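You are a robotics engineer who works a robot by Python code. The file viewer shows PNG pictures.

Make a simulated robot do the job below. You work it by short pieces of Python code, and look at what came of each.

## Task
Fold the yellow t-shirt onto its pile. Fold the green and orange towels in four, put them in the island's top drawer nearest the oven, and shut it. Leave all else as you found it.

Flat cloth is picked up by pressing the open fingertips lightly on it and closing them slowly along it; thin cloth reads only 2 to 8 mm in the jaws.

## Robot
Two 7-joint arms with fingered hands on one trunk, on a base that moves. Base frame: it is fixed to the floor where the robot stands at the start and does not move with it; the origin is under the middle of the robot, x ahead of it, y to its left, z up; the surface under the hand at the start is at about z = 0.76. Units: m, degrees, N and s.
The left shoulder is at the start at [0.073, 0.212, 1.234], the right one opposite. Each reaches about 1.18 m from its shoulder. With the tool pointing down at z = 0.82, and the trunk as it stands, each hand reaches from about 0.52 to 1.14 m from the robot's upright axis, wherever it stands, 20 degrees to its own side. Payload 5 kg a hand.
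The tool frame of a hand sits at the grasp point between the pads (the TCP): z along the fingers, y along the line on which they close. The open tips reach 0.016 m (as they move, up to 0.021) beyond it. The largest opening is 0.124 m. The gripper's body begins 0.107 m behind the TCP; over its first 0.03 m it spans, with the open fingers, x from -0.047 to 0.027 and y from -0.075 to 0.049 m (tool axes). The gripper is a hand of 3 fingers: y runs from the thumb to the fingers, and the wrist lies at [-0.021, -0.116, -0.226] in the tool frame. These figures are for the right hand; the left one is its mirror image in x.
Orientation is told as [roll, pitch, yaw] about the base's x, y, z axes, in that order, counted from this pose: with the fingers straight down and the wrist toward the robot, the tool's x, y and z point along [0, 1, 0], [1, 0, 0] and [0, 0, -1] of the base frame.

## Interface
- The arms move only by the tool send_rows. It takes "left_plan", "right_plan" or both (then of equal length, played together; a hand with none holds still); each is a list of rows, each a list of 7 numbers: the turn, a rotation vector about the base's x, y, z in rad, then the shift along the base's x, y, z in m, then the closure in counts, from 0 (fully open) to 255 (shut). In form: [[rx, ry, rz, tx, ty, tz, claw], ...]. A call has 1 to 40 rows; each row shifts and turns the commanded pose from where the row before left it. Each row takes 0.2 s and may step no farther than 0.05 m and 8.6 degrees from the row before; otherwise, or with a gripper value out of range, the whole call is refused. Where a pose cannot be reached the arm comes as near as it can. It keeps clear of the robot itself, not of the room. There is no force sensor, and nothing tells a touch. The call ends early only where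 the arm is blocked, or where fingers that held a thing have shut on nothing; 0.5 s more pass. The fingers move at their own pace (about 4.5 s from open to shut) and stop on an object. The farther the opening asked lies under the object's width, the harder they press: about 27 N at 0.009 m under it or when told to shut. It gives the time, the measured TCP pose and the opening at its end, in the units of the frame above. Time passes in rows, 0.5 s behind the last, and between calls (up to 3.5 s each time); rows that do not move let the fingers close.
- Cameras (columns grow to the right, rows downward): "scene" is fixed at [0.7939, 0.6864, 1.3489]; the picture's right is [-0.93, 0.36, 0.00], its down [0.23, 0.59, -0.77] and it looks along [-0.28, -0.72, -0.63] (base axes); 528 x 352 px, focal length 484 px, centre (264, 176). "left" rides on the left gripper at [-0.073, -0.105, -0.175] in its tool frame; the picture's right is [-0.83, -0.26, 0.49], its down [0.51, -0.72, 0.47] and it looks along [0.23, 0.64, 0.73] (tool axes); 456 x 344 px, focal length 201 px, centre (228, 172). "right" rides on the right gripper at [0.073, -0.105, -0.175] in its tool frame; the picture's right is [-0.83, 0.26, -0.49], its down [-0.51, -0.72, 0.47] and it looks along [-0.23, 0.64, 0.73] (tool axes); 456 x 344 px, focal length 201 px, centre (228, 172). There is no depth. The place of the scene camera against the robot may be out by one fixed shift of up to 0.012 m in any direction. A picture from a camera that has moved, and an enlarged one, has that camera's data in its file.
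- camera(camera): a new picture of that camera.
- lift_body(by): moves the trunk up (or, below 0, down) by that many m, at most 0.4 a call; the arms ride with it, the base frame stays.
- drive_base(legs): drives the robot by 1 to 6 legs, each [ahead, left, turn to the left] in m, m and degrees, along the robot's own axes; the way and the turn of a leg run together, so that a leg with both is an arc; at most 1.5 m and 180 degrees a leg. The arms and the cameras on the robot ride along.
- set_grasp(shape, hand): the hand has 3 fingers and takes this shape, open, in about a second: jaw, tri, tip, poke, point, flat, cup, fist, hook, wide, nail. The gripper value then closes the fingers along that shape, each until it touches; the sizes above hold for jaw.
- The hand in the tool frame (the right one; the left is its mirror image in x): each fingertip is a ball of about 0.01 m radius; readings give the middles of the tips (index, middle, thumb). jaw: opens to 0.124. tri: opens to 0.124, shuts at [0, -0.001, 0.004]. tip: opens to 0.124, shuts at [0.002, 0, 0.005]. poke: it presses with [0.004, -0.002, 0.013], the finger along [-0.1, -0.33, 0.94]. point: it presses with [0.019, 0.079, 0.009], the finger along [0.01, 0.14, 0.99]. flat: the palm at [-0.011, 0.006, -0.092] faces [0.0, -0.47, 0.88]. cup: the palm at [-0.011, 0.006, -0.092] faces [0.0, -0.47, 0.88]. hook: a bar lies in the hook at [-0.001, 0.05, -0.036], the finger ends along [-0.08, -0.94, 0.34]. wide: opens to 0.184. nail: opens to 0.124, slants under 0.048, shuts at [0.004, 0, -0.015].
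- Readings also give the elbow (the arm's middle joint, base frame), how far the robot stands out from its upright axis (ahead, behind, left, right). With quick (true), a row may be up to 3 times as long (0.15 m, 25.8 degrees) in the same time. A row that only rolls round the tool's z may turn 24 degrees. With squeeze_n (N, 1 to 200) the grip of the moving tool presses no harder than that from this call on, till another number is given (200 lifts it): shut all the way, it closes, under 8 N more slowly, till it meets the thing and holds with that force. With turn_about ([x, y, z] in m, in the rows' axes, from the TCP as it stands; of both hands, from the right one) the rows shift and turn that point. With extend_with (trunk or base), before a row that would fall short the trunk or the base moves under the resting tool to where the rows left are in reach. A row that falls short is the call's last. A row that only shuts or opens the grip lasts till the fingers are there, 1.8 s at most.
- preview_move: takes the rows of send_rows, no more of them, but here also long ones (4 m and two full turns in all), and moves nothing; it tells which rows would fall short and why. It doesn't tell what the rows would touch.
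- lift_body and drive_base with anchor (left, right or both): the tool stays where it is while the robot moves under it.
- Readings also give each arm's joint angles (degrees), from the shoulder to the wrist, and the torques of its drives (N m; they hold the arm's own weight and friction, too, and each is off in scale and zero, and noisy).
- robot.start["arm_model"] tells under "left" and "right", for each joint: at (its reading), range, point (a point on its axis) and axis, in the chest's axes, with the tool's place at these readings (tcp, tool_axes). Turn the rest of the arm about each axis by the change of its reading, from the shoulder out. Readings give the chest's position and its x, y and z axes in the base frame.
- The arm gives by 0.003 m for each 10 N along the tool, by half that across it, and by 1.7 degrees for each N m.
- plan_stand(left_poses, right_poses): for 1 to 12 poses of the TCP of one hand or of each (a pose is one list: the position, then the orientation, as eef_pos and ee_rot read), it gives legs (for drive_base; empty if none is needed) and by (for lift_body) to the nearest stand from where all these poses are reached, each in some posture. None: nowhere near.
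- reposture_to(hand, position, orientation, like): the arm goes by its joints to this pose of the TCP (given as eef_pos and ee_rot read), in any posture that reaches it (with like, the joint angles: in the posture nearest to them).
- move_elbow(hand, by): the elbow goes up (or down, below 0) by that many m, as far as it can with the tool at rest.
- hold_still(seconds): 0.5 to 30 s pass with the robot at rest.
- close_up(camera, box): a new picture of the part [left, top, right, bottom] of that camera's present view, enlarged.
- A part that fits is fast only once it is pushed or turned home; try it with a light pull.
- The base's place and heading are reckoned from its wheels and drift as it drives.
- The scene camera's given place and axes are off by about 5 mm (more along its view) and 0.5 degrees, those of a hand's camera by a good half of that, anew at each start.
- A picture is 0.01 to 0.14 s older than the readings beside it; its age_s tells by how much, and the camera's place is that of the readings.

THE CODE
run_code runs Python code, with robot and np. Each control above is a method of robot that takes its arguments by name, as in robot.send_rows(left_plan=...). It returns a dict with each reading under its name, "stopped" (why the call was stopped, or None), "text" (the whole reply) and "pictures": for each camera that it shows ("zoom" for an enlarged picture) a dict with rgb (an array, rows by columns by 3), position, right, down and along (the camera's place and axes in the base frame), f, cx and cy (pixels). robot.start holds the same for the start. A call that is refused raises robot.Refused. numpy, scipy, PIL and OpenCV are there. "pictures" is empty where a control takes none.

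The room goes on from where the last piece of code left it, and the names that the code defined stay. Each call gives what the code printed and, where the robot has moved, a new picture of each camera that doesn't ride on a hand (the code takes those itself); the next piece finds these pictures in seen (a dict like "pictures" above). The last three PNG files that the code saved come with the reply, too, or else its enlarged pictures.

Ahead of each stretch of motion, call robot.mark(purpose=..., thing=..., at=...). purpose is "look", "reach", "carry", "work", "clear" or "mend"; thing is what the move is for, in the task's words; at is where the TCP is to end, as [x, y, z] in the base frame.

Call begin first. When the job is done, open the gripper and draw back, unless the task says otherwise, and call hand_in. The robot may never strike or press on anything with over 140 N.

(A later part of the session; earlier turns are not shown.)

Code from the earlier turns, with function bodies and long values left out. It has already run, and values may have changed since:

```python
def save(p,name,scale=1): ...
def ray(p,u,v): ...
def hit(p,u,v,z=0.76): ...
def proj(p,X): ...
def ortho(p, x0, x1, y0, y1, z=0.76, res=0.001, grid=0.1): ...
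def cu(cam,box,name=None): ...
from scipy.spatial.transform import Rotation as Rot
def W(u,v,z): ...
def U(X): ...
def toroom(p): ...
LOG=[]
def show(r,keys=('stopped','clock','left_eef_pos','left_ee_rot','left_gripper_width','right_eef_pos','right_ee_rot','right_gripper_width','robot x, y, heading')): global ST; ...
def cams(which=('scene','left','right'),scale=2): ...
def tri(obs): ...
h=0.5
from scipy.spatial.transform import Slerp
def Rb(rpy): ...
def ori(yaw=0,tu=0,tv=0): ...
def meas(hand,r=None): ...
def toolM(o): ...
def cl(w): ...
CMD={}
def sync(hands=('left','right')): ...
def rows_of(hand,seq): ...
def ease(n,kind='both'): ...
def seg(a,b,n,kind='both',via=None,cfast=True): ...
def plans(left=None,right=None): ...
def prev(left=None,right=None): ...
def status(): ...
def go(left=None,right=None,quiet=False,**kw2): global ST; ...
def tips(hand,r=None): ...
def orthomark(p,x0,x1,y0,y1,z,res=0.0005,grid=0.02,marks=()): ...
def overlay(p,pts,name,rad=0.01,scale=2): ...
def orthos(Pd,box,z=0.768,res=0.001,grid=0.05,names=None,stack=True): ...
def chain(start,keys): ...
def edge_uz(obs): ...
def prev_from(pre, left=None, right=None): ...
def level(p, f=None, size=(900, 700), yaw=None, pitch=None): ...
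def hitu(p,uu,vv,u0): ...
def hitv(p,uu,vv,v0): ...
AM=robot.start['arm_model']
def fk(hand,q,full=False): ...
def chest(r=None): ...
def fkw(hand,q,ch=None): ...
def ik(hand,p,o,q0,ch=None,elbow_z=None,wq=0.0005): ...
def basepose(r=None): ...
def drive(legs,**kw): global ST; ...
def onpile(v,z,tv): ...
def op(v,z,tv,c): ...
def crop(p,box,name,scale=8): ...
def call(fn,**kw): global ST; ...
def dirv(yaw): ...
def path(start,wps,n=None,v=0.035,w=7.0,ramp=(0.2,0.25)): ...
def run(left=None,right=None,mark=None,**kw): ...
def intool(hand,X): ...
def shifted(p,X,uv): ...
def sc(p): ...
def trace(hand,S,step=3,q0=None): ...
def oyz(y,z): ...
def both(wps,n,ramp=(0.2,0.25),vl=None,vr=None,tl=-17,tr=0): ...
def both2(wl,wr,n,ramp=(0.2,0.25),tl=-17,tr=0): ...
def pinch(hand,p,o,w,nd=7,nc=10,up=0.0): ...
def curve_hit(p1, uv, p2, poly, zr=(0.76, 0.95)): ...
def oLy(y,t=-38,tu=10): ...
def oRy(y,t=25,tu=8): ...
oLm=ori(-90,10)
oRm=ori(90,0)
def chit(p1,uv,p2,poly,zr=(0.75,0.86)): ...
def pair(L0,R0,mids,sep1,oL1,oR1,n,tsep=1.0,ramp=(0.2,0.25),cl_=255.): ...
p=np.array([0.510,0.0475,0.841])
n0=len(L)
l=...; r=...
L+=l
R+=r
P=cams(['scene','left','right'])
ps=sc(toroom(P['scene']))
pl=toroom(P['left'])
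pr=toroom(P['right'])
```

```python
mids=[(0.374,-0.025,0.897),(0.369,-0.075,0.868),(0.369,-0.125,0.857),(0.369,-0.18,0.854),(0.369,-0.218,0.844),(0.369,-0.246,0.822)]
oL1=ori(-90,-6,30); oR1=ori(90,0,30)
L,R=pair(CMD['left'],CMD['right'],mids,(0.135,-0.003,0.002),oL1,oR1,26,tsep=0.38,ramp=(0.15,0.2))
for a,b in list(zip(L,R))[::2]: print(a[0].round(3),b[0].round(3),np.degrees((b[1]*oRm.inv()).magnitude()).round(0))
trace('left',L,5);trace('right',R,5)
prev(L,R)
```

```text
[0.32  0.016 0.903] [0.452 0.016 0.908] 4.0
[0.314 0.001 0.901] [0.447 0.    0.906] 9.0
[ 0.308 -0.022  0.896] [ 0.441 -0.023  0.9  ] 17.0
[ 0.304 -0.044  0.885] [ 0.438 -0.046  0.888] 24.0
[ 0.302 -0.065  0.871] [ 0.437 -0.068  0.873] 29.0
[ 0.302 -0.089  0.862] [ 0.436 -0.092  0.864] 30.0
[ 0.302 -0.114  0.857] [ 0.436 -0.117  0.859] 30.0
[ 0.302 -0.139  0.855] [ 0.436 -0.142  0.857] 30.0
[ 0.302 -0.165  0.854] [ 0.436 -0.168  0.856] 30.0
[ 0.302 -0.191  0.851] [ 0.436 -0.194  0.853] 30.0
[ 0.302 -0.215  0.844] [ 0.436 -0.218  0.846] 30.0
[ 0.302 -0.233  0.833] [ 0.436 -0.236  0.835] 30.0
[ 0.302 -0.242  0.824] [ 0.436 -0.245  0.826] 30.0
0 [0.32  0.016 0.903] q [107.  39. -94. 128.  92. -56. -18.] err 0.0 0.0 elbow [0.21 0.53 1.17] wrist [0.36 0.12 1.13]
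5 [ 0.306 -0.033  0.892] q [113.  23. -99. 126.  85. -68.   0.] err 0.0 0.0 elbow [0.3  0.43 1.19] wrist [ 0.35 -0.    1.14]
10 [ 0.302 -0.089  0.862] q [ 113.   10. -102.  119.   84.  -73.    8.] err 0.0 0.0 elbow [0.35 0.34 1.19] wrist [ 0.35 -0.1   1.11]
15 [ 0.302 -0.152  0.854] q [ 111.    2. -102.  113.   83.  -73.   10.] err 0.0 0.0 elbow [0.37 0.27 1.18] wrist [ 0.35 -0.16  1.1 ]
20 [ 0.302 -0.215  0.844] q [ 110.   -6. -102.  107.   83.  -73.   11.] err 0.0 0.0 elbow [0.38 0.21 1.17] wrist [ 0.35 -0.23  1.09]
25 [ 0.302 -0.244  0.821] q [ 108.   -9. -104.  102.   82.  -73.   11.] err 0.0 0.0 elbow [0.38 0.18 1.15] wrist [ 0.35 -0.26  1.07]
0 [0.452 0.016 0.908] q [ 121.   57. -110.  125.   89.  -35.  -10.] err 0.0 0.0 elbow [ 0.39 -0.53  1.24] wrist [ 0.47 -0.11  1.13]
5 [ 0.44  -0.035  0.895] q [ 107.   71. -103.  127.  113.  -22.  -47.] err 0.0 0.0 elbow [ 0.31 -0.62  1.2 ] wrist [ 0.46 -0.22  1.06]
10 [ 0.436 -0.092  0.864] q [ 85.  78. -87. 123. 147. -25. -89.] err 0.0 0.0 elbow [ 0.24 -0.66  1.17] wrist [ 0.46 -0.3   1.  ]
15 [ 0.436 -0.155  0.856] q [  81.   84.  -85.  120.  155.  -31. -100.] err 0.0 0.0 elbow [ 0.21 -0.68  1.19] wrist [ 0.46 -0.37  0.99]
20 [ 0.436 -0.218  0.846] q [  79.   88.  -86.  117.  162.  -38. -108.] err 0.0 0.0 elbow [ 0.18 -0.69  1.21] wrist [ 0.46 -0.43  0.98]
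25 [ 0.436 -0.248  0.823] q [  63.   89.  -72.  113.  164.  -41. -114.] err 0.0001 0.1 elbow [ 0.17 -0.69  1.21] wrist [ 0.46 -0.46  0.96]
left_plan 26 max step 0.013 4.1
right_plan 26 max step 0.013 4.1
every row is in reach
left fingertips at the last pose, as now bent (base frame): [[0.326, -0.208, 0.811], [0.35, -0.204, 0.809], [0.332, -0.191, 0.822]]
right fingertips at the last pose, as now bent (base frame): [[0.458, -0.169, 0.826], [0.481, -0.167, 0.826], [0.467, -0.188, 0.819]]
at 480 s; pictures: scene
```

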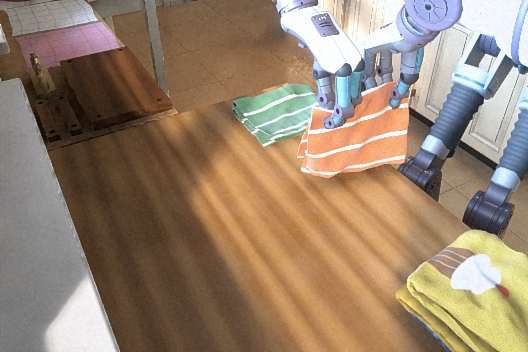

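```python
oL1=ori(-90,-6,30); oR1=ori(90,0,27)
L,R=pair(CMD['left'],CMD['right'],mids,(0.135,-0.003,0.002),oL1,oR1,26,tsep=0.38,ramp=(0.15,0.2))
run(L,R,mark=('carry','orange towel',R[-1][0]))
P=cams(['left','right'])
cu('scene',[225,55,365,160],'a.png')
```

```text
left_plan 26 max step 0.013 4.1
right_plan 26 max step 0.013 3.6
every row is in reach
left fingertips at the last pose, as now bent (base frame): [[0.326, -0.208, 0.811], [0.35, -0.204, 0.809], [0.332, -0.191, 0.822]]
right fingertips at the last pose, as now bent (base frame): [[0.458, -0.169, 0.826], [0.481, -0.167, 0.825], [0.467, -0.188, 0.819]]
left uvz [ 0.3029 -0.245   0.8194] err mm [ 1.4 -0.5 -1.6] rot err [0.2 0.3 0.1] w 0.0034 
   q [93.1, -7.4, -92.4, 101.9, 71.0, -88.5, 7.2] tq [33.96, -5.6, 18.58, 4.31, 0.61, 0.32, 0.32] 
   tips [[-0.0075, 0.0111, 0.0054], [0.0163, 0.0105, 0.0031], [0.0004, -0.008, 0.0016]] elbow [0.344 0.185 1.04 ]
right uvz [ 0.4362 -0.2477  0.8237] err mm [-0.3 -0.2  0.7] rot err [-0.2  0.2 -0. ] w 0.0077 
   q [81.4, 89.2, -89.0, 114.8, 158.8, -39.4, -108.0] tq [18.52, 13.74, 13.11, 5.1, 1.65, 0.03, 0.0] 
   tips [[0.0092, 0.0133, 0.0042], [-0.0159, 0.0114, 0.0039], [0.002, -0.0076, 0.0012]] elbow [ 0.172 -0.693  1.211]
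stopped None clock 485.1 chest [-0.056 -0.04   1.245]
at 485 s; pictures: scene, left.png, right.png, a.png
```

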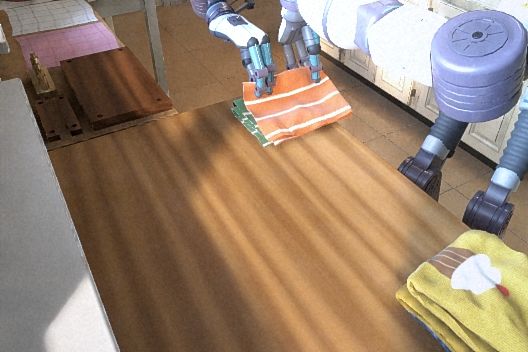

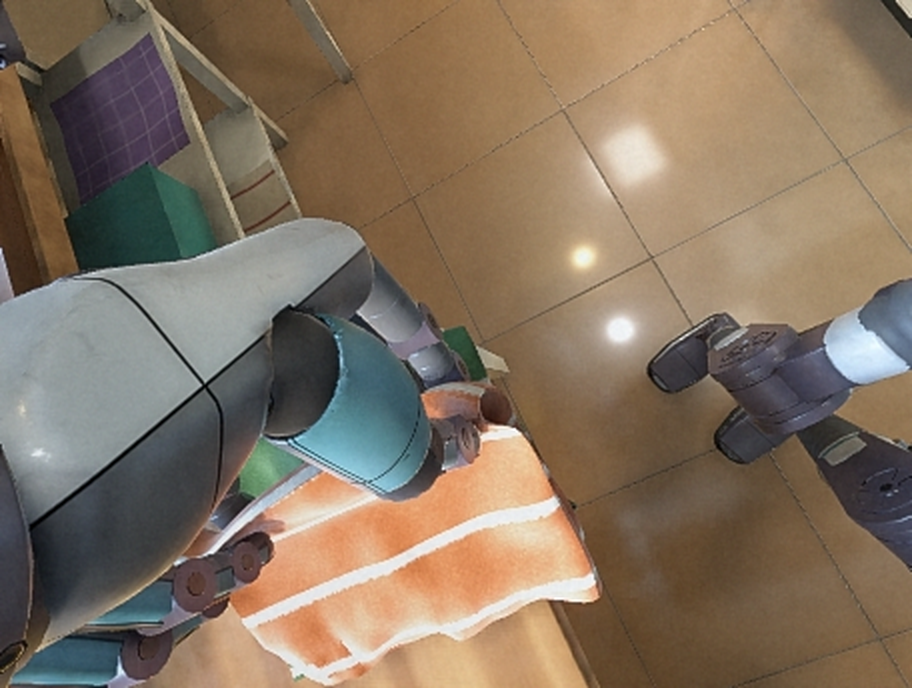

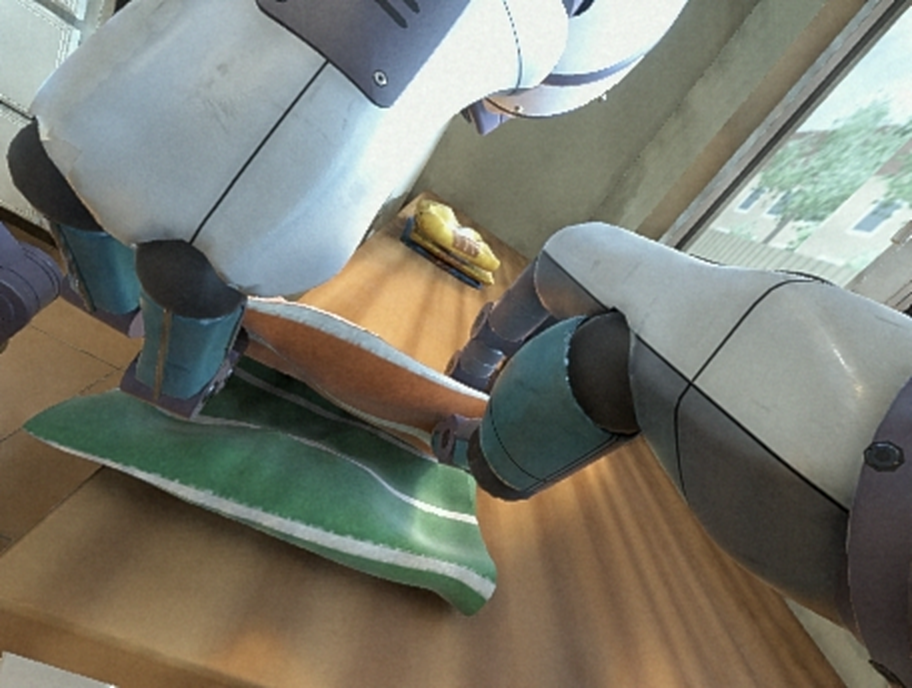

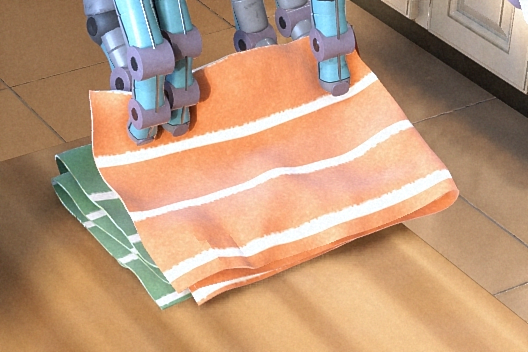

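```python
pl0=CMD['left'][0]; pr0=CMD['right'][0]
def rel(p0,o,hand):
    S=seg(CMD[hand],(p0+[0,-0.012,-0.003],o,255.),3,'lin')
    S+=seg(S[-1],(p0+[0,-0.018,0.001],o,cl(0.028)),6,'lin',cfast=True)
    S+=path(S[-1],[(p0+[0,-0.045,0.006],o,cl(0.034)),(p0+[0,-0.068,0.03],ori(0,0,-8)*o,cl(0.04)),(p0+[0,-0.07,0.075],ori(0,0,-20)*o,cl(0.04))],n=11,w=100)
    return S
L=rel(pl0,oL1,'left'); R=rel(pr0,oR1,'right')
run(L,R,mark=('clear','orange towel',R[-1][0]))
P=cams(['left','right'])
cu('scene',[225,55,365,160],'a.png')
```

```text
left_plan 20 max step 0.012 3.5
right_plan 20 max step 0.012 3.5
every row is in reach
left fingertips at the last pose, as now bent (base frame): [[0.337, -0.28, 0.889], [0.361, -0.275, 0.887], [0.343, -0.26, 0.894]]
right fingertips at the last pose, as now bent (base frame): [[0.468, -0.239, 0.896], [0.49, -0.236, 0.896], [0.477, -0.259, 0.897]]
left uvz [ 0.3016 -0.3154  0.8939] err mm [ 0.1 -0.9 -2.1] rot err [ 0.1  0.2 -0.2] w 0.0393 
   q [95.4, -6.3, -87.0, 106.1, 73.0, -73.7, 7.3] tq [35.8, -5.18, 20.27, 2.77, 0.24, 0.77, 0.31] 
   tips [[-0.009, 0.0285, 0.0053], [0.0162, 0.0296, 0.0048], [0.0002, -0.0314, 0.0032]] elbow [0.352 0.196 1.061]
right uvz [ 0.4364 -0.3173  0.8985] err mm [-0.1  0.2  0.5] rot err [-0.2  0.1 -0.3] w 0.0377 
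   q [87.4, 97.2, -79.9, 122.0, 126.4, -48.3, -71.8] tq [15.87, 11.56, 13.32, 3.5, 1.37, 0.29, 0.19] 
   tips [[0.0088, 0.0287, 0.0046], [-0.0147, 0.0295, 0.0049], [0.0008, -0.0318, 0.0047]] elbow [ 0.121 -0.708  1.254]
stopped None clock 489.6 chest [-0.056 -0.04   1.245]
at 490 s; pictures: scene, left.png, right.png, a.png
```

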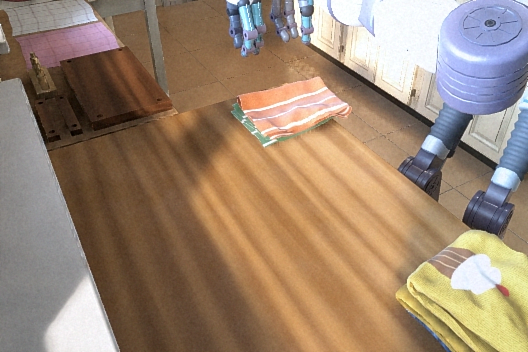

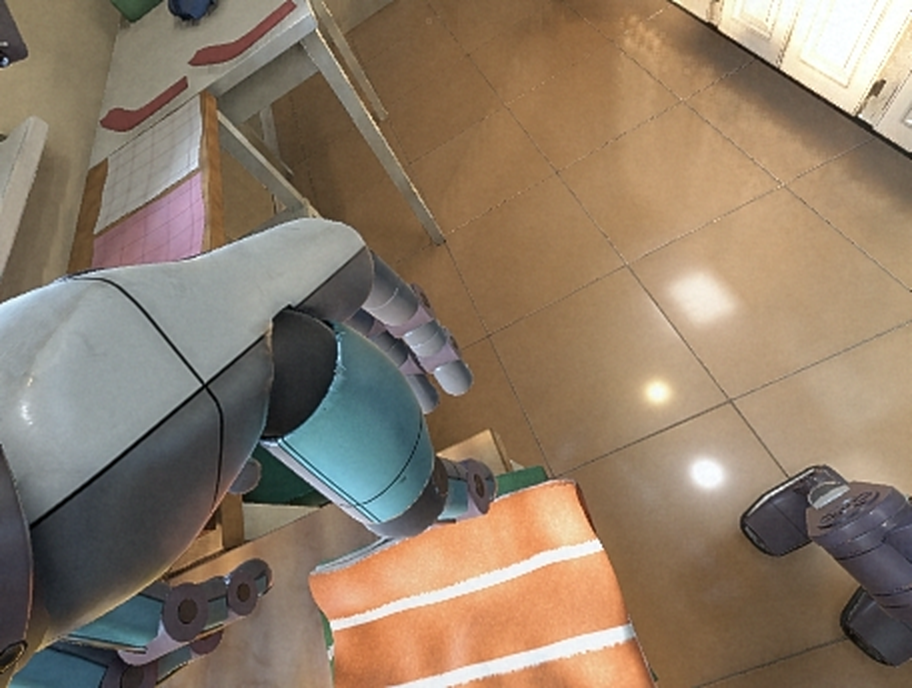

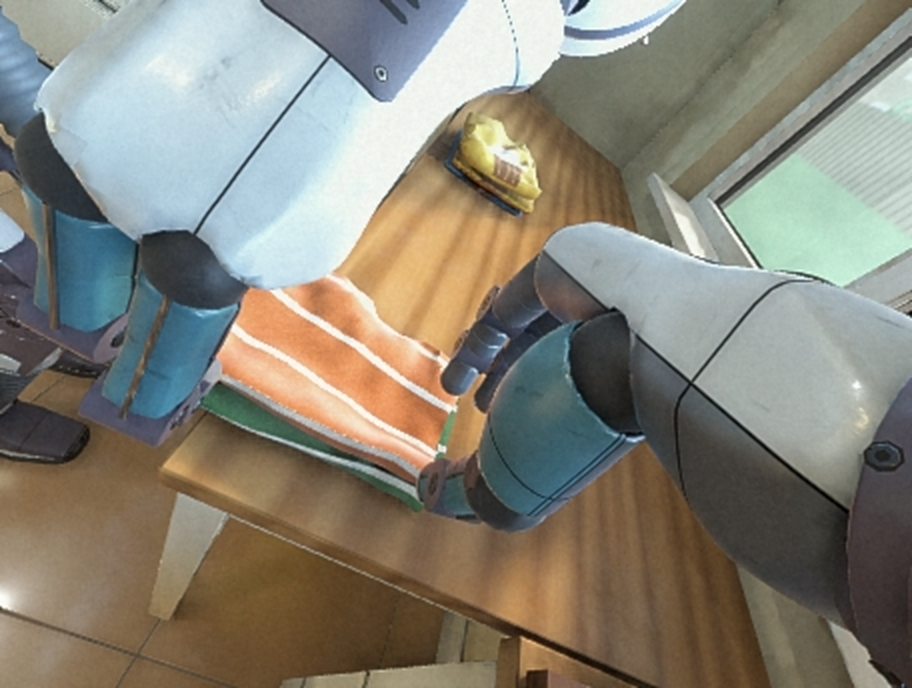

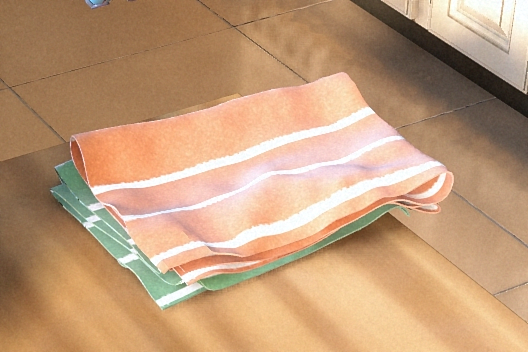

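```python
found=[]
def scan(name,g,d=0):
    if isinstance(g,dict):
        if 'rgb' in g and 'along' in g:
            found.append((name,g)); return
        if d<2:
            for k,v in g.items(): scan(name+'.'+str(k),v,d+1)
for k,v in list(globals().items()):
    if k in('found',) or k.startswith('_'): continue
    scan(k,v)
scan('start',robot.start)
for n,g in found:
    a=np.array(g['along']); 
    if a[0]<0.1 and g['f']<260: print(n,np.round(g['position'],2),np.round(a,2),round(g['f']))
import os; print(os.listdir('.'))
print(robot.start['text'][:3000])
```

```text
P12.right [0.36 0.16 1.21] [-0.08  0.68 -0.73] 201
P13.right [0.3  0.18 0.94] [ 0.01  0.94 -0.35] 201
P27.right [0.47 0.05 1.05] [ 0.06  0.65 -0.76] 201
['za.png', 'now.json', '.link', 'r.png', 'o_scene.png', '.new', 'floor.png', 'a.png', '.mark', 'o_left.png', 'o0.png', 'c.png', 's.png', 'scene.png', 'old.png', '.shown', 'z3.png', 'z1.png', 'o1.png', 'l.png', 'z4.png', 'printed.txt', 'zr.png', 'z5.png', 'left.png', 'o2.png', 'pics', 'z2.png', 'o.png', 'zs.png', 'zc.png', 'o_right.png', 'zb.png', 'b.png', 'right.png']
clock: 0.0
left_eef_pos: [0.63, 0.4361, 0.9536]
left_ee_rot: [-0.1, -0.5, 0.0]
left_gripper_width: 0.1236
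left_shape: jaw
left_fingertips: [[-0.0093, 0.0709, 0.0055], [0.0157, 0.0713, 0.0049], [0.0007, -0.0718, 0.0023]]
left_joint angles: [39.8, 40.3, 12.5, 122.5, 42.0, -97.2, 12.2]
left_joint torques: [24.12, 25.93, 12.5, 5.78, -0.26, 1.15, 0.4]
left_elbow: [0.183, 0.5271, 0.8899]
right_eef_pos: [0.6732, -0.1635, 0.8987]
right_ee_rot: [-0.1, 0.4, -0.2]
right_gripper_width: 0.1238
right_shape: jaw
right_fingertips: [[0.0091, 0.0708, 0.0037], [-0.0164, 0.072, 0.0052], [-0.0009, -0.0723, 0.0021]]
right_joint angles: [58.4, 35.3, -31.3, 123.6, 26.1, -97.5, 42.8]
right_joint torques: [37.26, 6.24, 10.68, 14.03, -1.02, 0.97, 0.02]
right_elbow: [0.3051, -0.4731, 0.9051]
trunk travel left (down, up): [-0.429, 0.135]
robot x, y, heading: [-0.0018, 0.0002, 0.1]
stands out: [0.77, 0.26, 0.62, 0.56]
chest position: [0.0551, 0.0002, 1.2435]
chest axes: [[0.8863, 0.0, -0.463], [0.0, 1.0, 0.0], [0.463, 0.0, 0.8863]]
at 490 s; pictures: none, as the robot has not moved
```

View floor.png

```text
The path floor.png is not an absolute path, it should start with `/`. Maybe you meant /floor.png?
```

View /workdir/runs/start0/floor.png

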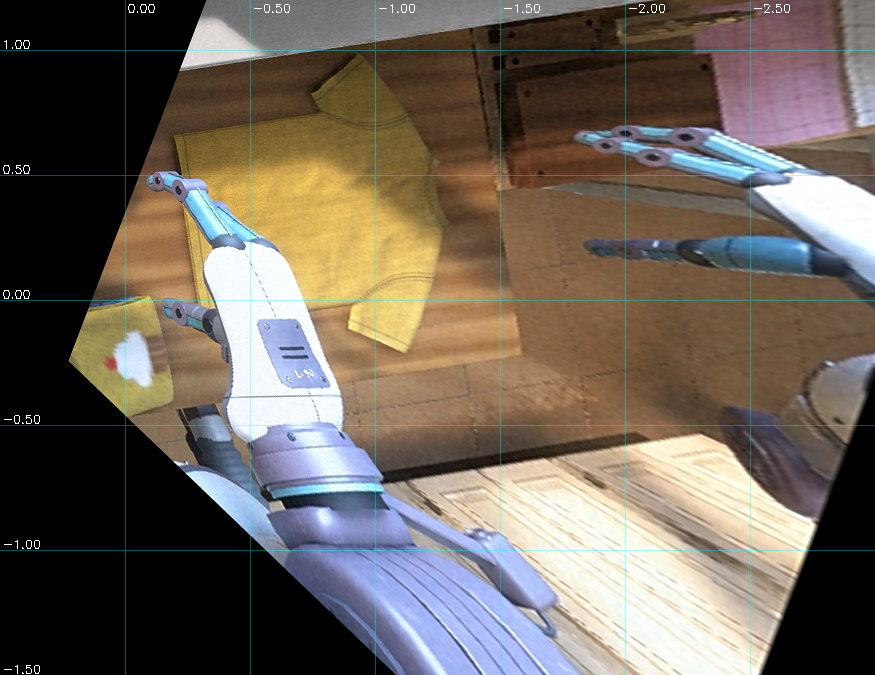

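```python
for hnd in ('left','right'): print(hnd,AM[hnd]['range'])
pl=toroom(P['left']); pr=toroom(P['right'])
ZS=sc(toroom(cu('scene',[285,65,365,125],'a.png')))
ZL=toroom(cu('left',[230,220,350,344],'b.png'))
ZR=toroom(cu('right',[90,130,250,270],'c.png'))
```

```text
left [[-66.0, 170.0], [-23.0, 147.0], [-147.0, 147.0], [2.0, 144.0], [-164.0, 164.0], [-115.0, 115.0], [-172.0, 172.0]]
right [[-66.0, 170.0], [-23.0, 147.0], [-147.0, 147.0], [2.0, 144.0], [-164.0, 164.0], [-115.0, 115.0], [-172.0, 172.0]]
at 490 s; pictures: a.png, b.png, c.png
```

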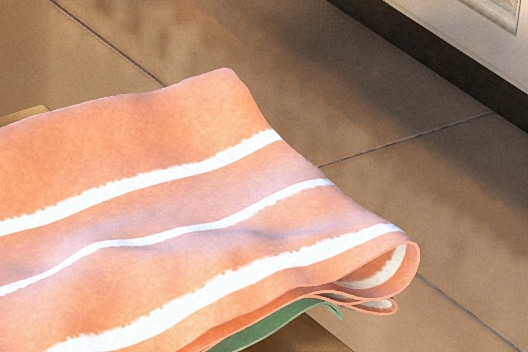

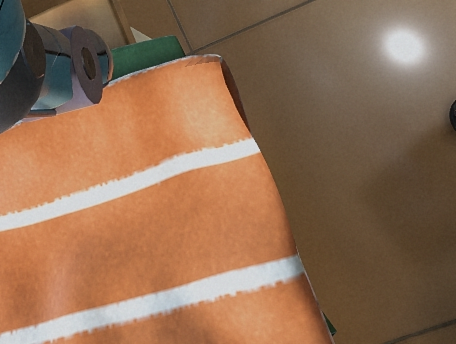

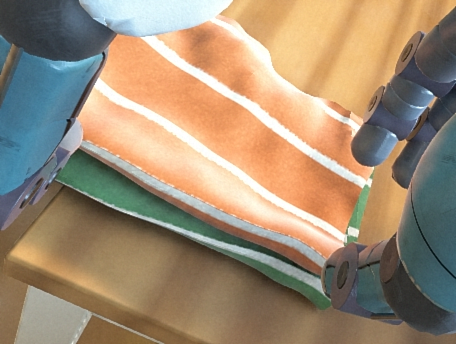

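```python
print('s5',tri([(ZS,276,134),(ZL,258,146)]))
print('s6',tri([(ZS,333,182),(ZL,301,264)]))
print('crest',tri([(ZS,230,69),(ZL,221,57)]))
for z in (0.765,0.78): print('green corner L',z,hit(ZL,176,36,z),hit(ZL,336,333,z),'R',hit(ZR,57,182,z))
print('green corner',tri([(ZL,176,36),(ZR,57,182)]))
print('table corner',tri([(pl,493*h,430*h),(pr,161*h,468*h)]), hit(pl,493*h,430*h,0.76))
print('green tip scene',hit(ZS,342,320,0.765))
def chest_at(bp,c0=None):
    # chest pose if the base stood at room pose bp
    c,A=chest(); b=basepose(); Rz=lambda d:Rot.from_euler('z',d,degrees=True).as_matrix()
    Rr=Rz(bp[2]-b[2]); return np.array([bp[0],bp[1],0])+Rr@(c-[b[0],b[1],0]),Rr@A
for bp in [(-0.30,-0.03,14.6),(-0.33,0.0,14.6),(-0.33,0.0,0)]:
  ch=chest_at(bp)
  for tu in (55,65):
    for p in ([0.22,-0.205,0.785],[0.297,-0.205,0.772],[0.28,-0.19,1.0]):
        q,e,er,pts=ik('right',np.array(p),ori(0,tu),[20,25,0,120,0,-30,0],ch)
        print(bp,tu,p,q.round(0),round(e,4),'elbow',pts[3].round(2),'wrist',pts[5].round(2))
```

```text
s5 (array([ 0.26774348, -0.24020218,  0.78366545]), [[10.5, 1.2], [-9.2, -3.1]])
s6 (array([ 0.2731841 , -0.19434811,  0.78680175]), [[11.1, 0.5], [-10.6, -4.3]])
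crest (array([ 0.26390259, -0.2808054 ,  0.79254989]), [[8.5, 1.7], [-7.2, -2.3]])
green corner L 0.765 [ 0.27972683 -0.30114131  0.765     ] [ 0.27052555 -0.16193003  0.765     ] R [ 0.30436565 -0.30568649  0.765     ]
green corner L 0.78 [ 0.2782893  -0.29848901  0.78      ] [ 0.26950997 -0.16566161  0.78      ] R [ 0.30735861 -0.31258726  0.78      ]
green corner (array([ 0.29099221, -0.30052406,  0.74430547]), [[-11.1, 13.2], [-20.3, -1.5]])
table corner (array([ 0.30694654, -0.34679927,  0.75461443]), [[-0.1, 0.1], [-0.3, 0.0]]) [ 0.30578733 -0.34527772  0.76      ]
green tip scene [ 0.30992012 -0.14150695  0.765     ]
(-0.3, -0.03, 14.6) 55 [0.22, -0.205, 0.785] [-15.  -9.  12. 132.   2.   3.   0.] 0.0 elbow [-0.47 -0.23  0.86] wrist [-0.03 -0.23  0.82]
(-0.3, -0.03, 14.6) 55 [0.297, -0.205, 0.772] [ -4.  -7.  14. 126.   0.  -2.   1.] 0.0 elbow [-0.4  -0.23  0.81] wrist [ 0.05 -0.23  0.81]
(-0.3, -0.03, 14.6) 55 [0.28, -0.19, 1.0] [  2.  -4.  13. 144.  -4. -20.   6.] 0.0516 elbow [-0.34 -0.23  0.79] wrist [ 0.06 -0.21  0.97]
(-0.3, -0.03, 14.6) 65 [0.22, -0.205, 0.785] [-15.  -8.  11. 126.   5.  18.  -3.] 0.0 elbow [-0.47 -0.23  0.86] wrist [-0.03 -0.23  0.78]
(-0.3, -0.03, 14.6) 65 [0.297, -0.205, 0.772] [ -4.  -6.  13. 120.   4.  14.  -2.] 0.0 elbow [-0.4  -0.23  0.81] wrist [ 0.04 -0.23  0.76]
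(-0.3, -0.03, 14.6) 65 [0.28, -0.19, 1.0] [ -1.  -7.  13. 144.  -2.  -9.   2.] 0.0257 elbow [-0.37 -0.22  0.8 ] wrist [ 0.04 -0.21  0.95]
(-0.33, 0.0, 14.6) 55 [0.22, -0.205, 0.785] [-12.  -5.  15. 130.   3.   0.   3.] 0.0 elbow [-0.47 -0.22  0.84] wrist [-0.03 -0.23  0.82]
(-0.33, 0.0, 14.6) 55 [0.297, -0.205, 0.772] [ -1.  -2.  16. 124.   2.  -3.   4.] 0.0 elbow [-0.4  -0.22  0.8 ] wrist [ 0.05 -0.23  0.81]
(-0.33, 0.0, 14.6) 55 [0.28, -0.19, 1.0] [  6.   3.  17. 144.  -1. -28.  10.] 0.0365 elbow [-0.33 -0.26  0.78] wrist [ 0.05 -0.22  0.99]
(-0.33, 0.0, 14.6) 65 [0.22, -0.205, 0.785] [-11.  -5.  15. 125.   6.  16.  -0.] 0.0 elbow [-0.47 -0.22  0.84] wrist [-0.03 -0.23  0.78]
(-0.33, 0.0, 14.6) 65 [0.297, -0.205, 0.772] [ -1.  -3.  16. 118.   5.  12.   0.] 0.0 elbow [-0.4  -0.22  0.8 ] wrist [ 0.04 -0.23  0.76]
(-0.33, 0.0, 14.6) 65 [0.28, -0.19, 1.0] [  3.  -1.  17. 144.  -0. -16.   6.] 0.0124 elbow [-0.37 -0.23  0.79] wrist [ 0.04 -0.21  0.97]
(-0.33, 0.0, 0) 55 [0.22, -0.205, 0.785] [ -4.   2.   1. 128.   0.  -4.   2.] 0.0 elbow [-0.47 -0.23  0.81] wrist [-0.03 -0.23  0.82]
(-0.33, 0.0, 0) 55 [0.297, -0.205, 0.772] [  6.   2.   1. 120.  -0.  -6.   2.] 0.0 elbow [-0.4  -0.23  0.78] wrist [ 0.05 -0.23  0.81]
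(-0.33, 0.0, 0) 55 [0.28, -0.19, 1.0] [ 15.   5.  -2. 144.  -5. -39.   8.] 0.0074 elbow [-0.32 -0.25  0.76] wrist [ 0.03 -0.21  1.03]
(-0.33, 0.0, 0) 65 [0.22, -0.205, 0.785] [ -5.   2.   1. 122.   3.  12.  -1.] 0.0 elbow [-0.47 -0.23  0.81] wrist [-0.03 -0.23  0.78]
(-0.33, 0.0, 0) 65 [0.297, -0.205, 0.772] [  5.   2.   1. 115.   3.  10.  -1.] 0.0 elbow [-0.4  -0.23  0.78] wrist [ 0.04 -0.23  0.76]
(-0.33, 0.0, 0) 65 [0.28, -0.19, 1.0] [ 11.   2.  -0. 142.  -4. -23.   5.] 0.0 elbow [-0.36 -0.23  0.77] wrist [ 0.03 -0.21  0.99]
at 490 s; pictures: none, as the robot has not moved
```

```python
def RzD(d): return Rot.from_euler('z',d,degrees=True)
def B2R(bp,p): return np.array([bp[0],bp[1],0])+RzD(bp[2]).apply(p)
bp=(-0.33,-0.02,10.0); ch=chest_at(bp)
pT=B2R(bp,[0.55,0.23,0.88]); oT_=RzD(bp[2])*ori(0,38)
qL,e,er,pts=ik('left',pT,oT_,[5,10,0,135,0,-30,0],ch); print('L',pT.round(3),qL.round(0),e,'elbow',pts[3].round(2),'wrist',pts[5].round(2))
pG=np.array([0.20,-0.205,0.80]); oG=ori(0,72)
qR,e,er,pts=ik('right',pG,oG,[-5,12,0,125,0,20,0],ch); print('R',qR.round(0),e,'elbow',pts[3].round(2),'wrist',pts[5].round(2))
for hnd,q1 in (('left',qL),('right',qR)):
    q0=np.array(ST[hnd+'_joint angles'])
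    for t in np.linspace(0,1,9):
        tt,ax,pts=fkw(hnd,q0+(q1-q0)*t,ch); print(hnd,round(t,2),tt.round(2),'z',ax[:,2].round(2),'wrist',pts[5].round(2),'elbow',pts[3].round(2))
```

```text
L [0.172 0.302 0.88 ] [  5.   8.   3. 144.   4. -46.   5.] 0.002701642770289183 elbow [-0.45  0.24  0.78] wrist [-0.06  0.28  0.98]
R [-11.  -4.   8. 123.   5.  25.  -3.] 3.3617719678009368e-06 elbow [-0.49 -0.23  0.84] wrist [-0.05 -0.23  0.76]
left 0.0 [ 0.06 -0.31  0.89] z [-0.09  0.18 -0.98] wrist [ 0.11 -0.24  1.13] elbow [0.15 0.19 1.06]
left 0.12 [ 0.07 -0.35  0.95] z [-0.12 -0.13 -0.98] wrist [ 0.12 -0.2   1.16] elbow [0.12 0.2  0.98]
left 0.25 [ 0.11 -0.35  1.01] z [-0.09 -0.41 -0.91] wrist [ 0.13 -0.15  1.16] elbow [0.06 0.21 0.91]
left 0.38 [ 0.17 -0.31  1.04] z [ 0.02 -0.6  -0.8 ] wrist [ 0.14 -0.08  1.15] elbow [-0.    0.22  0.85]
left 0.5 [ 0.23 -0.22  1.04] z [ 0.2  -0.68 -0.7 ] wrist [0.14 0.   1.12] elbow [-0.08  0.22  0.8 ]
left 0.62 [ 0.27 -0.11  1.01] z [ 0.4  -0.63 -0.67] wrist [0.12 0.08 1.08] elbow [-0.17  0.23  0.77]
left 0.75 [0.28 0.03 0.96] z [ 0.56 -0.46 -0.69] wrist [0.08 0.16 1.03] elbow [-0.26  0.23  0.76]
left 0.88 [0.25 0.17 0.91] z [ 0.63 -0.2  -0.75] wrist [0.02 0.23 1.  ] elbow [-0.36  0.24  0.76]
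left 1.0 [0.17 0.3  0.88] z [ 0.61  0.11 -0.79] wrist [-0.06  0.28  0.98] elbow [-0.45  0.24  0.78]
right 0.0 [ 0.2  -0.32  0.9 ] z [ 0.01  0.12 -0.99] wrist [ 0.21 -0.47  1.11] elbow [-0.15 -0.69  1.25]
right 0.12 [ 0.25 -0.22  0.86] z [ 0.14  0.13 -0.98] wrist [ 0.24 -0.37  1.06] elbow [-0.07 -0.67  1.19]
right 0.25 [ 0.28 -0.11  0.84] z [ 0.26  0.28 -0.92] wrist [ 0.24 -0.28  1.02] elbow [-0.02 -0.63  1.1 ]
right 0.38 [ 0.29 -0.    0.85] z [ 0.38  0.46 -0.8 ] wrist [ 0.22 -0.21  0.98] elbow [-0.02 -0.58  1.  ]
right 0.5 [0.3  0.06 0.88] z [ 0.51  0.6  -0.62] wrist [ 0.19 -0.17  0.94] elbow [-0.07 -0.52  0.9 ]
right 0.62 [0.31 0.05 0.9 ] z [ 0.66  0.61 -0.44] wrist [ 0.16 -0.15  0.9 ] elbow [-0.15 -0.46  0.83]
right 0.75 [ 0.32 -0.01  0.9 ] z [ 0.82  0.48 -0.31] wrist [ 0.11 -0.16  0.86] elbow [-0.26 -0.39  0.79]
right 0.88 [ 0.28 -0.11  0.86] z [ 0.93  0.25 -0.27] wrist [ 0.05 -0.19  0.81] elbow [-0.38 -0.31  0.8 ]
right 1.0 [ 0.2  -0.21  0.8 ] z [ 0.95  0.   -0.31] wrist [-0.05 -0.23  0.76] elbow [-0.49 -0.23  0.84]
at 490 s; pictures: none, as the robot has not moved
```

```python
for i in list(range(0,len(LOG),4))+[91,92,93,94]:
    r=LOG[i]; b=basepose(r)
    print(i,'R',U(r['right_eef_pos']).round(2),np.round(r['right_ee_rot']),'q',np.round(r['right_joint angles']),'el',U(r['right_elbow']).round(2),'| L',np.round(r['left_ee_rot']),np.round(r['left_joint angles'][:4]),U(r['left_elbow']).round(2)[2],r['stands out'])
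```

```text
0 R [ 0.48 -0.16  0.9 ] [-0.  0.  8.] q [ 58.  35. -31. 124.  26. -98.  43.] el [ 0.11 -0.47  0.91] | L [-0. -0.  8.] [ 40.  40.  12. 122.] 0.89 [0.77, 0.26, 0.62, 0.56]
4 R [ 0.42 -0.12  0.77] [-0.  0.  8.] q [ 47.  34. -39. 124.  13. -88.  48.] el [ 0.03 -0.46  0.86] | L [ 0. -0.  8.] [ 44.  23. -20. 114.] 0.82 [0.76, 0.26, 0.47, 0.56]
8 R [ 0.81 -0.11  0.77] [-0. -0.  8.] q [ 82.  11. -39.  54.  22. -62.  26.] el [ 0.27 -0.28  0.98] | L [-0. -0.  8.] [ 69.  14. -23.  72.] 0.91 [1.07, 0.26, 0.4, 0.38]
12 R [0.56 0.15 0.78] [-0.  6. 98.] q [ 79.   7. -53.  72.  64. -78. -44.] el [ 0.26 -0.24  0.95] | L [  0.  -6. -82.] [ 77.  19. -25.  56.] 0.96 [0.92, 0.26, 0.44, 0.34]
16 R [ 0.54 -0.06  0.78] [-0.  8. 98.] q [ 73.  26. -46.  85.  71. -84. -50.] el [ 0.21 -0.4   0.94] | L [  0.  -8. -82.] [ 94.  17. -75.  55.] 1.06 [0.94, 0.26, 0.41, 0.49]
20 R [ 0.5  -0.1   0.98] [ 0.  0. 49.] q [109.  65. -84. 124.  64. -61.  40.] el [ 0.27 -0.61  1.2 ] | L [ 2. 10. 18.] [110.  56. -80. 100.] 1.2 [0.87, 0.26, 0.67, 0.71]
24 R [ 0.5  -0.1   0.98] [ 0.  0. 49.] q [109.  65. -84. 125.  64. -61.  40.] el [ 0.27 -0.61  1.2 ] | L [  0.   0. -26.] [ 74.  37. -30.  60.] 0.99 [0.94, 0.26, 0.6, 0.71]
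28 R [0.56 0.08 0.86] [58.  0. 20.] q [ 78.  51. -72. 103.  48. -18.  86.] el [ 0.28 -0.53  1.04] | L [  0. -45. -64.] [ 95.  18. -25.  80.] 1.09 [0.87, 0.26, 0.43, 0.65]
32 R [ 0.59 -0.09  0.77] [ 0.  0. 37.] q [ 93.  55. -88. 106.  43. -50.  52.] el [ 0.3  -0.55  1.11] | L [  0. -10. -42.] [ 59.  42. -42. 109.] 0.93 [0.82, 0.26, 0.61, 0.67]
36 R [ 0.52 -0.08  0.83] [ 3. -2. 44.] q [ 92.  60. -84. 117.  46. -50.  49.] el [ 0.28 -0.58  1.12] | L [ -0. -21. -44.] [ 66.  41. -36. 121.] 0.96 [0.75, 0.26, 0.6, 0.69]
40 R [ 0.43 -0.2   0.88] [-0. -0. 48.] q [ 95.  80. -85. 133.  52. -48.  39.] el [ 0.16 -0.68  1.19] | L [  0.   0. -80.] [ 79.  38. -52. 101.] 1.0 [0.76, 0.26, 0.58, 0.76]
44 R [ 0.41 -0.24  0.77] [ 0. -0. 11.] q [ 82.  76. -89. 134.  20. -67.  89.] el [ 0.18 -0.67  1.15] | L [0. 0. 8.] [ 60.  35. -54. 120.] 0.9 [0.69, 0.26, 0.56, 0.75]
48 R [ 0.44 -0.25  0.84] [ 0. -0. 11.] q [ 86.  79. -84. 135.  31. -68.  82.] el [ 0.17 -0.68  1.17] | L [  0.   0. -67.] [ 79.  36. -59. 102.] 1.0 [0.74, 0.26, 0.56, 0.75]
52 R [ 0.47 -0.2   0.79] [ 0. -0. 10.] q [ 86.  69. -86. 128.  27. -70.  85.] el [ 0.22 -0.64  1.13] | L [  0.  -0. -78.] [ 76.  37. -60.  99.] 0.98 [0.75, 0.26, 0.57, 0.73]
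56 R [0.53 0.1  0.94] [ 4.  0. 96.] q [106.  38. -82.  95.  97. -58. -20.] el [ 0.39 -0.42  1.16] | L [  8.  -0. -80.] [ 82.  37. -57. 111.] 1.01 [0.8, 0.26, 0.56, 0.56]
60 R [ 0.52 -0.19  0.95] [58.  0. 16.] q [ 90.  84. -85. 117. 121.  -9.  23.] el [ 0.13 -0.7   1.2 ] | L [-38. -10.   8.] [101.  34. -54. 113.] 1.14 [0.78, 0.26, 0.55, 0.76]
64 R [ 0.43 -0.27  0.97] [-0. 16.  8.] q [ 132.   79. -108.  131.   70.  -78.   69.] el [ 0.18 -0.68  1.26] | L [-17.  16.   8.] [ 98.  31. -70. 115.] 1.1 [0.71, 0.26, 0.51, 0.76]
68 R [ 0.59 -0.14  0.83] [  0.  -0. 102.] q [107.  56. -97.  90. 118. -51. -61.] el [ 0.32 -0.55  1.18] | L [  0.  -0. -78.] [ 92.  13. -79.  91.] 1.04 [0.79, 0.26, 0.36, 0.67]
72 R [ 0.45 -0.07  0.91] [ 0. -0. 98.] q [ 116.   61. -102.  116.  101.  -45.  -29.] el [ 0.29 -0.58  1.22] | L [-15.   0. -82.] [ 92.  25. -76. 109.] 1.05 [0.68, 0.26, 0.46, 0.7]
76 R [0.66 0.02 0.96] [35.  0. 28.] q [108.  51. -89.  94.  82. -35.  52.] el [ 0.34 -0.51  1.18] | L [-9. -3. 18.] [ 98.  23. -71.  50.] 1.1 [1.12, 0.26, 0.46, 0.64]
80 R [ 0.6  -0.05  1.03] [62.  0. 34.] q [ 94.  71. -77. 111. 130. -26.  17.] el [ 0.3  -0.62  1.17] | L [-38. -10.   8.] [117.  40. -65. 107.] 1.25 [0.81, 0.26, 0.58, 0.74]
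84 R [0.65 0.08 1.04] [64.  0. 44.] q [ 98.  52. -77.  94. 132. -35.  14.] el [ 0.4  -0.5   1.14] | L [-30. -10. -72.] [118.  18. -62.  62.] 1.26 [0.93, 0.26, 0.42, 0.65]
88 R [ 0.66 -0.    1.26] [ 22.  -5. 143.] q [ 140.   23. -108.   50.  156. -115.  -76.] el [ 0.46 -0.28  1.4 ] | L [-70.   0. -17.] [ 95.  36. -63.  93.] 1.09 [0.97, 0.26, 0.56, 0.46]
92 R [ 0.42 -0.09  0.98] [ 2. 29.  8.] q [ 140.   58. -115.  134.   86.  -76.   90.] el [ 0.37 -0.55  1.33] | L [-3. 29.  8.] [120.  44. -93. 121.] 1.25 [0.66, 0.26, 0.59, 0.69]
96 R [0.62 0.04 0.77] [-0. -0. 98.] q [ 108.   43. -106.   92.  106.  -36.  -39.] el [ 0.45 -0.43  1.17] | L [ 10.   0. -81.] [104.  37. -91. 110.] 1.14 [0.79, 0.26, 0.54, 0.6]
100 R [0.63 0.05 0.87] [ 0.  0. 98.] q [ 116.   44. -104.   95.  108.  -43.  -35.] el [ 0.45 -0.44  1.21] | L [ 10.   0. -81.] [104.  37. -91. 110.] 1.14 [0.8, 0.26, 0.54, 0.61]
104 R [ 0.44 -0.32  0.9 ] [ 0. -7. 98.] q [ 87.  97. -80. 122. 126. -48. -72.] el [ 0.12 -0.71  1.25] | L [ -6.  10. -82.] [ 95.  -6. -87. 106.] 1.06 [0.6, 0.26, 0.28, 0.77]
91 R [ 0.74 -0.08  1.2 ] [ 2. -4.  8.] q [ 152.   49. -114.  103.   74.  -71.   72.] el [ 0.38 -0.5   1.41] | L [-3. -4.  8.] [128.  28. -86.  87.] 1.32 [0.93, 0.26, 0.49, 0.64]
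92 R [ 0.42 -0.09  0.98] [ 2. 29.  8.] q [ 140.   58. -115.  134.   86.  -76.   90.] el [ 0.37 -0.55  1.33] | L [-3. 29.  8.] [120.  44. -93. 121.] 1.25 [0.66, 0.26, 0.59, 0.69]
93 R [ 0.63 -0.07  0.8 ] [ 2. 32.  8.] q [ 121.   44. -118.   95.   86.  -61.   69.] el [ 0.45 -0.44  1.24] | L [-3. 32.  8.] [107.  26. -97.  80.] 1.16 [0.86, 0.26, 0.48, 0.61]
94 R [0.62 0.04 0.84] [ 0.  0. 98.] q [ 113.   45. -104.   96.  106.  -40.  -36.] el [ 0.45 -0.45  1.2 ] | L [ 10.   0. -82.] [104.  37. -91. 110.] 1.14 [0.79, 0.26, 0.54, 0.61]
at 490 s; pictures: none, as the robot has not moved
```

```python
def leg_to(tgt,b=None):
    # one arc leg ending at room pose tgt (way and turn run together)
    b=basepose() if b is None else np.array(b,float)
    d=RzD(-b[2]).apply([tgt[0]-b[0],tgt[1]-b[1],0])[:2]; a=np.radians(tgt[2]-b[2])
    if abs(a)>1e-3:
        A=np.array([[np.sin(a),-(1-np.cos(a))],[1-np.cos(a),np.sin(a)]])/a; d=np.linalg.solve(A,d)
    return [float(d[0]),float(d[1]),float(np.degrees(a))]
for i,r in enumerate(LOG[1:],1):
    b0=basepose(LOG[i-1]); b1=basepose(r)
    if np.abs(b0-b1)[:2].max()>0.02 or abs(b0[2]-b1[2])>2: print(i,b0.round(3),b1.round(3),r['text'][:160].replace('\n',' '))
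lg=leg_to((-0.345,-0.04,10)); print(lg)
robot.mark(purpose='reach',thing='green and orange towels',at=[float(x) for x in W(0.215,-0.205,0.79)])
drive([lg]); status()
P=cams(['left','right'])
```

```text
18 [-0.197  0.001 -0.4  ] [-0.185 -0.074 14.8  ] clock: 73.5 left_eef_pos: [0.4825, 0.3363, 1.0392] left_ee_rot: [-0.1, -0.3, -63.5] left_gripper_width: 0.0078 left_shape: jaw left_fingertips: [[-0.0076, 0.014
77 [-0.185 -0.074 14.8  ] [-0.114 -0.056 14.6  ] clock: 322.0 left_eef_pos: [0.7247, 0.4444, 0.8452] left_ee_rot: [-8.5, -2.7, 18.5] left_gripper_width: 0.0389 left_shape: jaw left_fingertips: [[-0.0087, 0.029
[-0.22286215414654864, 0.06497828506835657, -4.599999999999998]
base [-0.334 -0.035 10.2  ] stands out [0.6, 0.26, 0.28, 0.77]
left uvz [ 0.0536 -0.3321  0.8943] err mm [0. 0. 0.] rot err [0. 0. 0.] w 0.0393 
   q [95.4, -6.3, -86.9, 106.1, 73.0, -73.7, 7.3] tq [35.21, -4.27, 20.0, 2.86, 0.26, 0.83, 0.32] 
   tips [[-0.009, 0.0285, 0.0053], [0.0162, 0.0296, 0.0048], [0.0002, -0.0314, 0.0032]] elbow [0.145 0.174 1.061]
right uvz [ 0.1876 -0.3447  0.898 ] err mm [0. 0. 0.] rot err [0. 0. 0.] w 0.0377 
   q [87.4, 97.2, -79.9, 122.0, 126.5, -48.3, -71.9] tq [16.84, 11.52, 13.8, 2.79, 1.6, 0.45, 0.09] 
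   tips [[0.0088, 0.0287, 0.0046], [-0.0147, 0.0295, 0.0049], [0.0008, -0.0318, 0.0047]] elbow [-0.159 -0.709  1.254]
stopped None clock 492.0 chest [-0.281 -0.028  1.245]
at 492 s; pictures: scene, left.png, right.png
```

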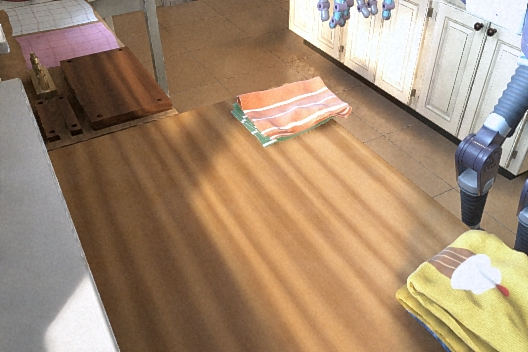

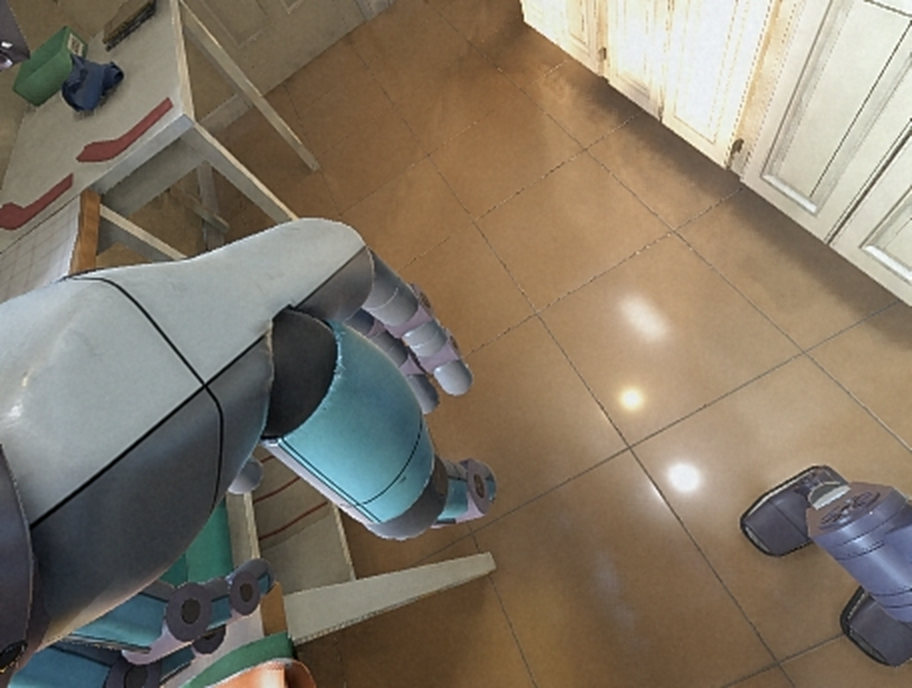

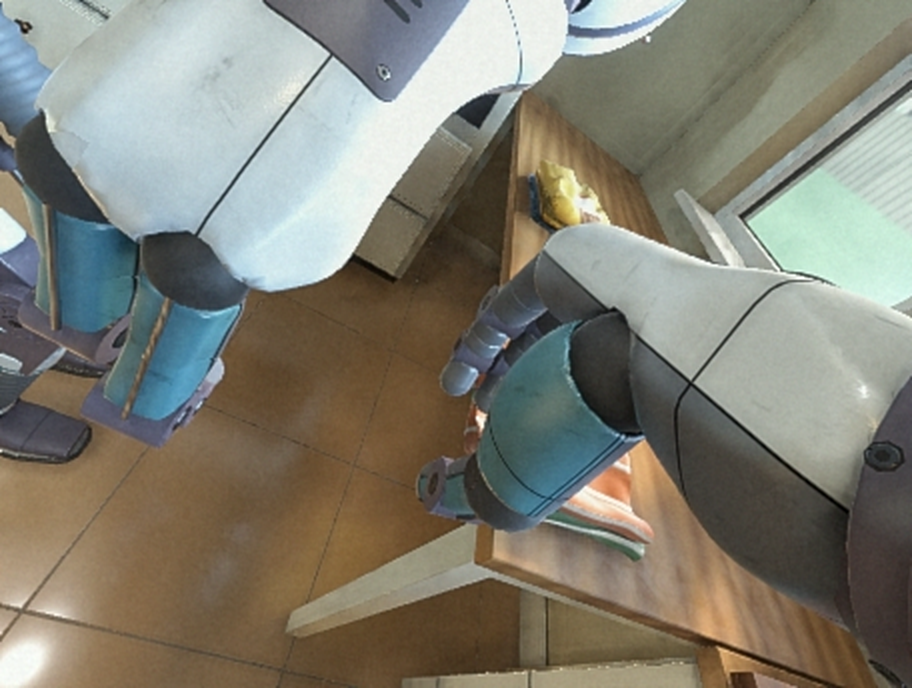

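```python
bp=basepose()
pT=B2R(bp,[0.57,0.21,0.88]); oT_=RzD(bp[2])*ori(0,38); print(pT)
L=path(CMD['left'],[((0.10,-0.10,0.92),ori(-55,8,3),cl(0.04)),(pT,oT_,cl(0.04))],n=22,w=100)
R=[CMD['right']]*4+path(CMD['right'],[((0.20,-0.28,0.865),ori(45,22,0),cl(0.085)),((0.213,-0.21,0.79),ori(0,68),cl(0.085))],n=22,w=8)
L+= [L[-1]]*4
qL=trace('left',L,3);qR=trace('right',R,3)
print([round(float(np.linalg.norm(a[0]-b[0])),2) for a,b in zip(L,R)])
prev(L,R)
```

```text
[0.18949028 0.2722087  0.88      ]
0 [ 0.056 -0.321  0.896] q [ 96.  -5. -87. 108.  71. -74.   9.] err 0.0 0.0 elbow [0.15 0.19 1.06] wrist [ 0.1  -0.25  1.14]
3 [ 0.069 -0.253  0.908] q [ 95.   5. -86. 120.  61. -75.  22.] err 0.0 0.0 elbow [0.14 0.27 1.06] wrist [ 0.08 -0.16  1.15]
6 [ 0.089 -0.153  0.918] q [ 93.  18. -84. 134.  46. -79.  36.] err 0.0 0.0 elbow [0.1  0.37 1.05] wrist [ 0.04 -0.06  1.15]
9 [ 0.11  -0.052  0.919] q [ 89.  33. -83. 144.  30. -80.  45.] err 0.0018 0.2 elbow [0.03 0.47 1.04] wrist [0.01 0.04 1.13]
12 [0.133 0.048 0.915] q [ 94.  47. -93. 144.  15. -70.  62.] err 0.0367 2.6 elbow [-0.04  0.56  1.1 ] wrist [0.01 0.12 1.09]
15 [0.158 0.148 0.904] q [  93.   59. -102.  144.  -11.  -68.   82.] err 0.0375 1.3 elbow [-0.13  0.61  1.12] wrist [-0.01  0.2   1.03]
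18 [0.179 0.231 0.889] q [  89.   66. -104.  144.  -25.  -74.   96.] err 0.0081 0.4 elbow [-0.19  0.64  1.12] wrist [-0.04  0.24  1.  ]
21 [0.189 0.272 0.88 ] q [  87.   69. -104.  142.  -29.  -77.  102.] err 0.0 0.0 elbow [-0.21  0.64  1.12] wrist [-0.04  0.25  0.99]
24 [0.189 0.272 0.88 ] q [  87.   69. -104.  142.  -29.  -77.  102.] err 0.0 0.0 elbow [-0.21  0.64  1.12] wrist [-0.04  0.25  0.99]
25 [0.189 0.272 0.88 ] q [  87.   69. -104.  142.  -29.  -77.  102.] err 0.0 0.0 elbow [-0.21  0.64  1.12] wrist [-0.04  0.25  0.99]
0 [ 0.188 -0.345  0.898] q [ 87.  97. -80. 122. 127. -48. -72.] err 0.0 0.0 elbow [-0.16 -0.71  1.25] wrist [ 0.2  -0.49  1.11]
3 [ 0.188 -0.345  0.898] q [ 87.  97. -80. 122. 127. -48. -72.] err 0.0 0.0 elbow [-0.16 -0.71  1.25] wrist [ 0.2  -0.49  1.11]
6 [ 0.19  -0.331  0.893] q [ 86.  99. -81. 127. 121. -37. -65.] err 0.0 0.0 elbow [-0.17 -0.71  1.26] wrist [ 0.17 -0.47  1.1 ]
9 [ 0.195 -0.305  0.881] q [ 83. 101. -84. 135.  84. -18. -26.] err 0.0001 0.0 elbow [-0.18 -0.71  1.27] wrist [ 0.11 -0.44  1.08]
12 [ 0.2   -0.281  0.866] q [ 107.   98. -114.  142.   10.  -27.   47.] err 0.0 0.0 elbow [-0.18 -0.71  1.23] wrist [ 0.06 -0.38  1.05]
15 [ 0.204 -0.259  0.848] q [ 109.   92. -131.  142.  -41.  -43.   93.] err 0.0 0.0 elbow [-0.14 -0.7   1.21] wrist [ 0.01 -0.35  0.98]
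18 [ 0.208 -0.239  0.828] q [  98.   78. -134.  138.  -61.  -74.  111.] err 0.0 0.0 elbow [-0.04 -0.67  1.17] wrist [-0.02 -0.32  0.9 ]
21 [ 0.211 -0.221  0.806] q [  86.   64. -131.  130.  -68.  -99.  117.] err 0.0 0.0 elbow [ 0.03 -0.61  1.09] wrist [-0.04 -0.27  0.82]
24 [ 0.213 -0.211  0.792] q [  80.   57. -127.  124.  -70. -111.  120.] err 0.0 0.0 elbow [ 0.05 -0.58  1.05] wrist [-0.04 -0.24  0.77]
25 [ 0.213 -0.21   0.79 ] q [  79.   56. -126.  123.  -70. -113.  120.] err 0.0 0.0 elbow [ 0.05 -0.57  1.04] wrist [-0.04 -0.23  0.77]
[0.13, 0.14, 0.14, 0.15, 0.17, 0.19, 0.21, 0.23, 0.25, 0.27, 0.29, 0.32, 0.34, 0.36, 0.39, 0.41, 0.44, 0.46, 0.47, 0.49, 0.49, 0.5, 0.5, 0.49, 0.49, 0.49]
left_plan 26 max step 0.034 6.4
right_plan 26 max step 0.01 6.0
left hand would fall short: row 10, 11, 12, 13, 14, 15, 16, 17, 18, 19, 20, 21, 22 (row 10: joint 4 at its end (1 is at the shoulder); short by 0.003 m and 1.0 degrees; another posture of the arm reaches the last pose; with extend_with the robot looks for a place from which the rows are in reach)
left fingertips at the last pose, as now bent (base frame): [[0.175, 0.297, 0.894], [0.168, 0.32, 0.895], [0.126, 0.29, 0.859]]
right fingertips at the last pose, as now bent (base frame): [[0.255, -0.166, 0.815], [0.258, -0.19, 0.816], [0.233, -0.178, 0.76]]
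at 492 s; pictures: scene
```

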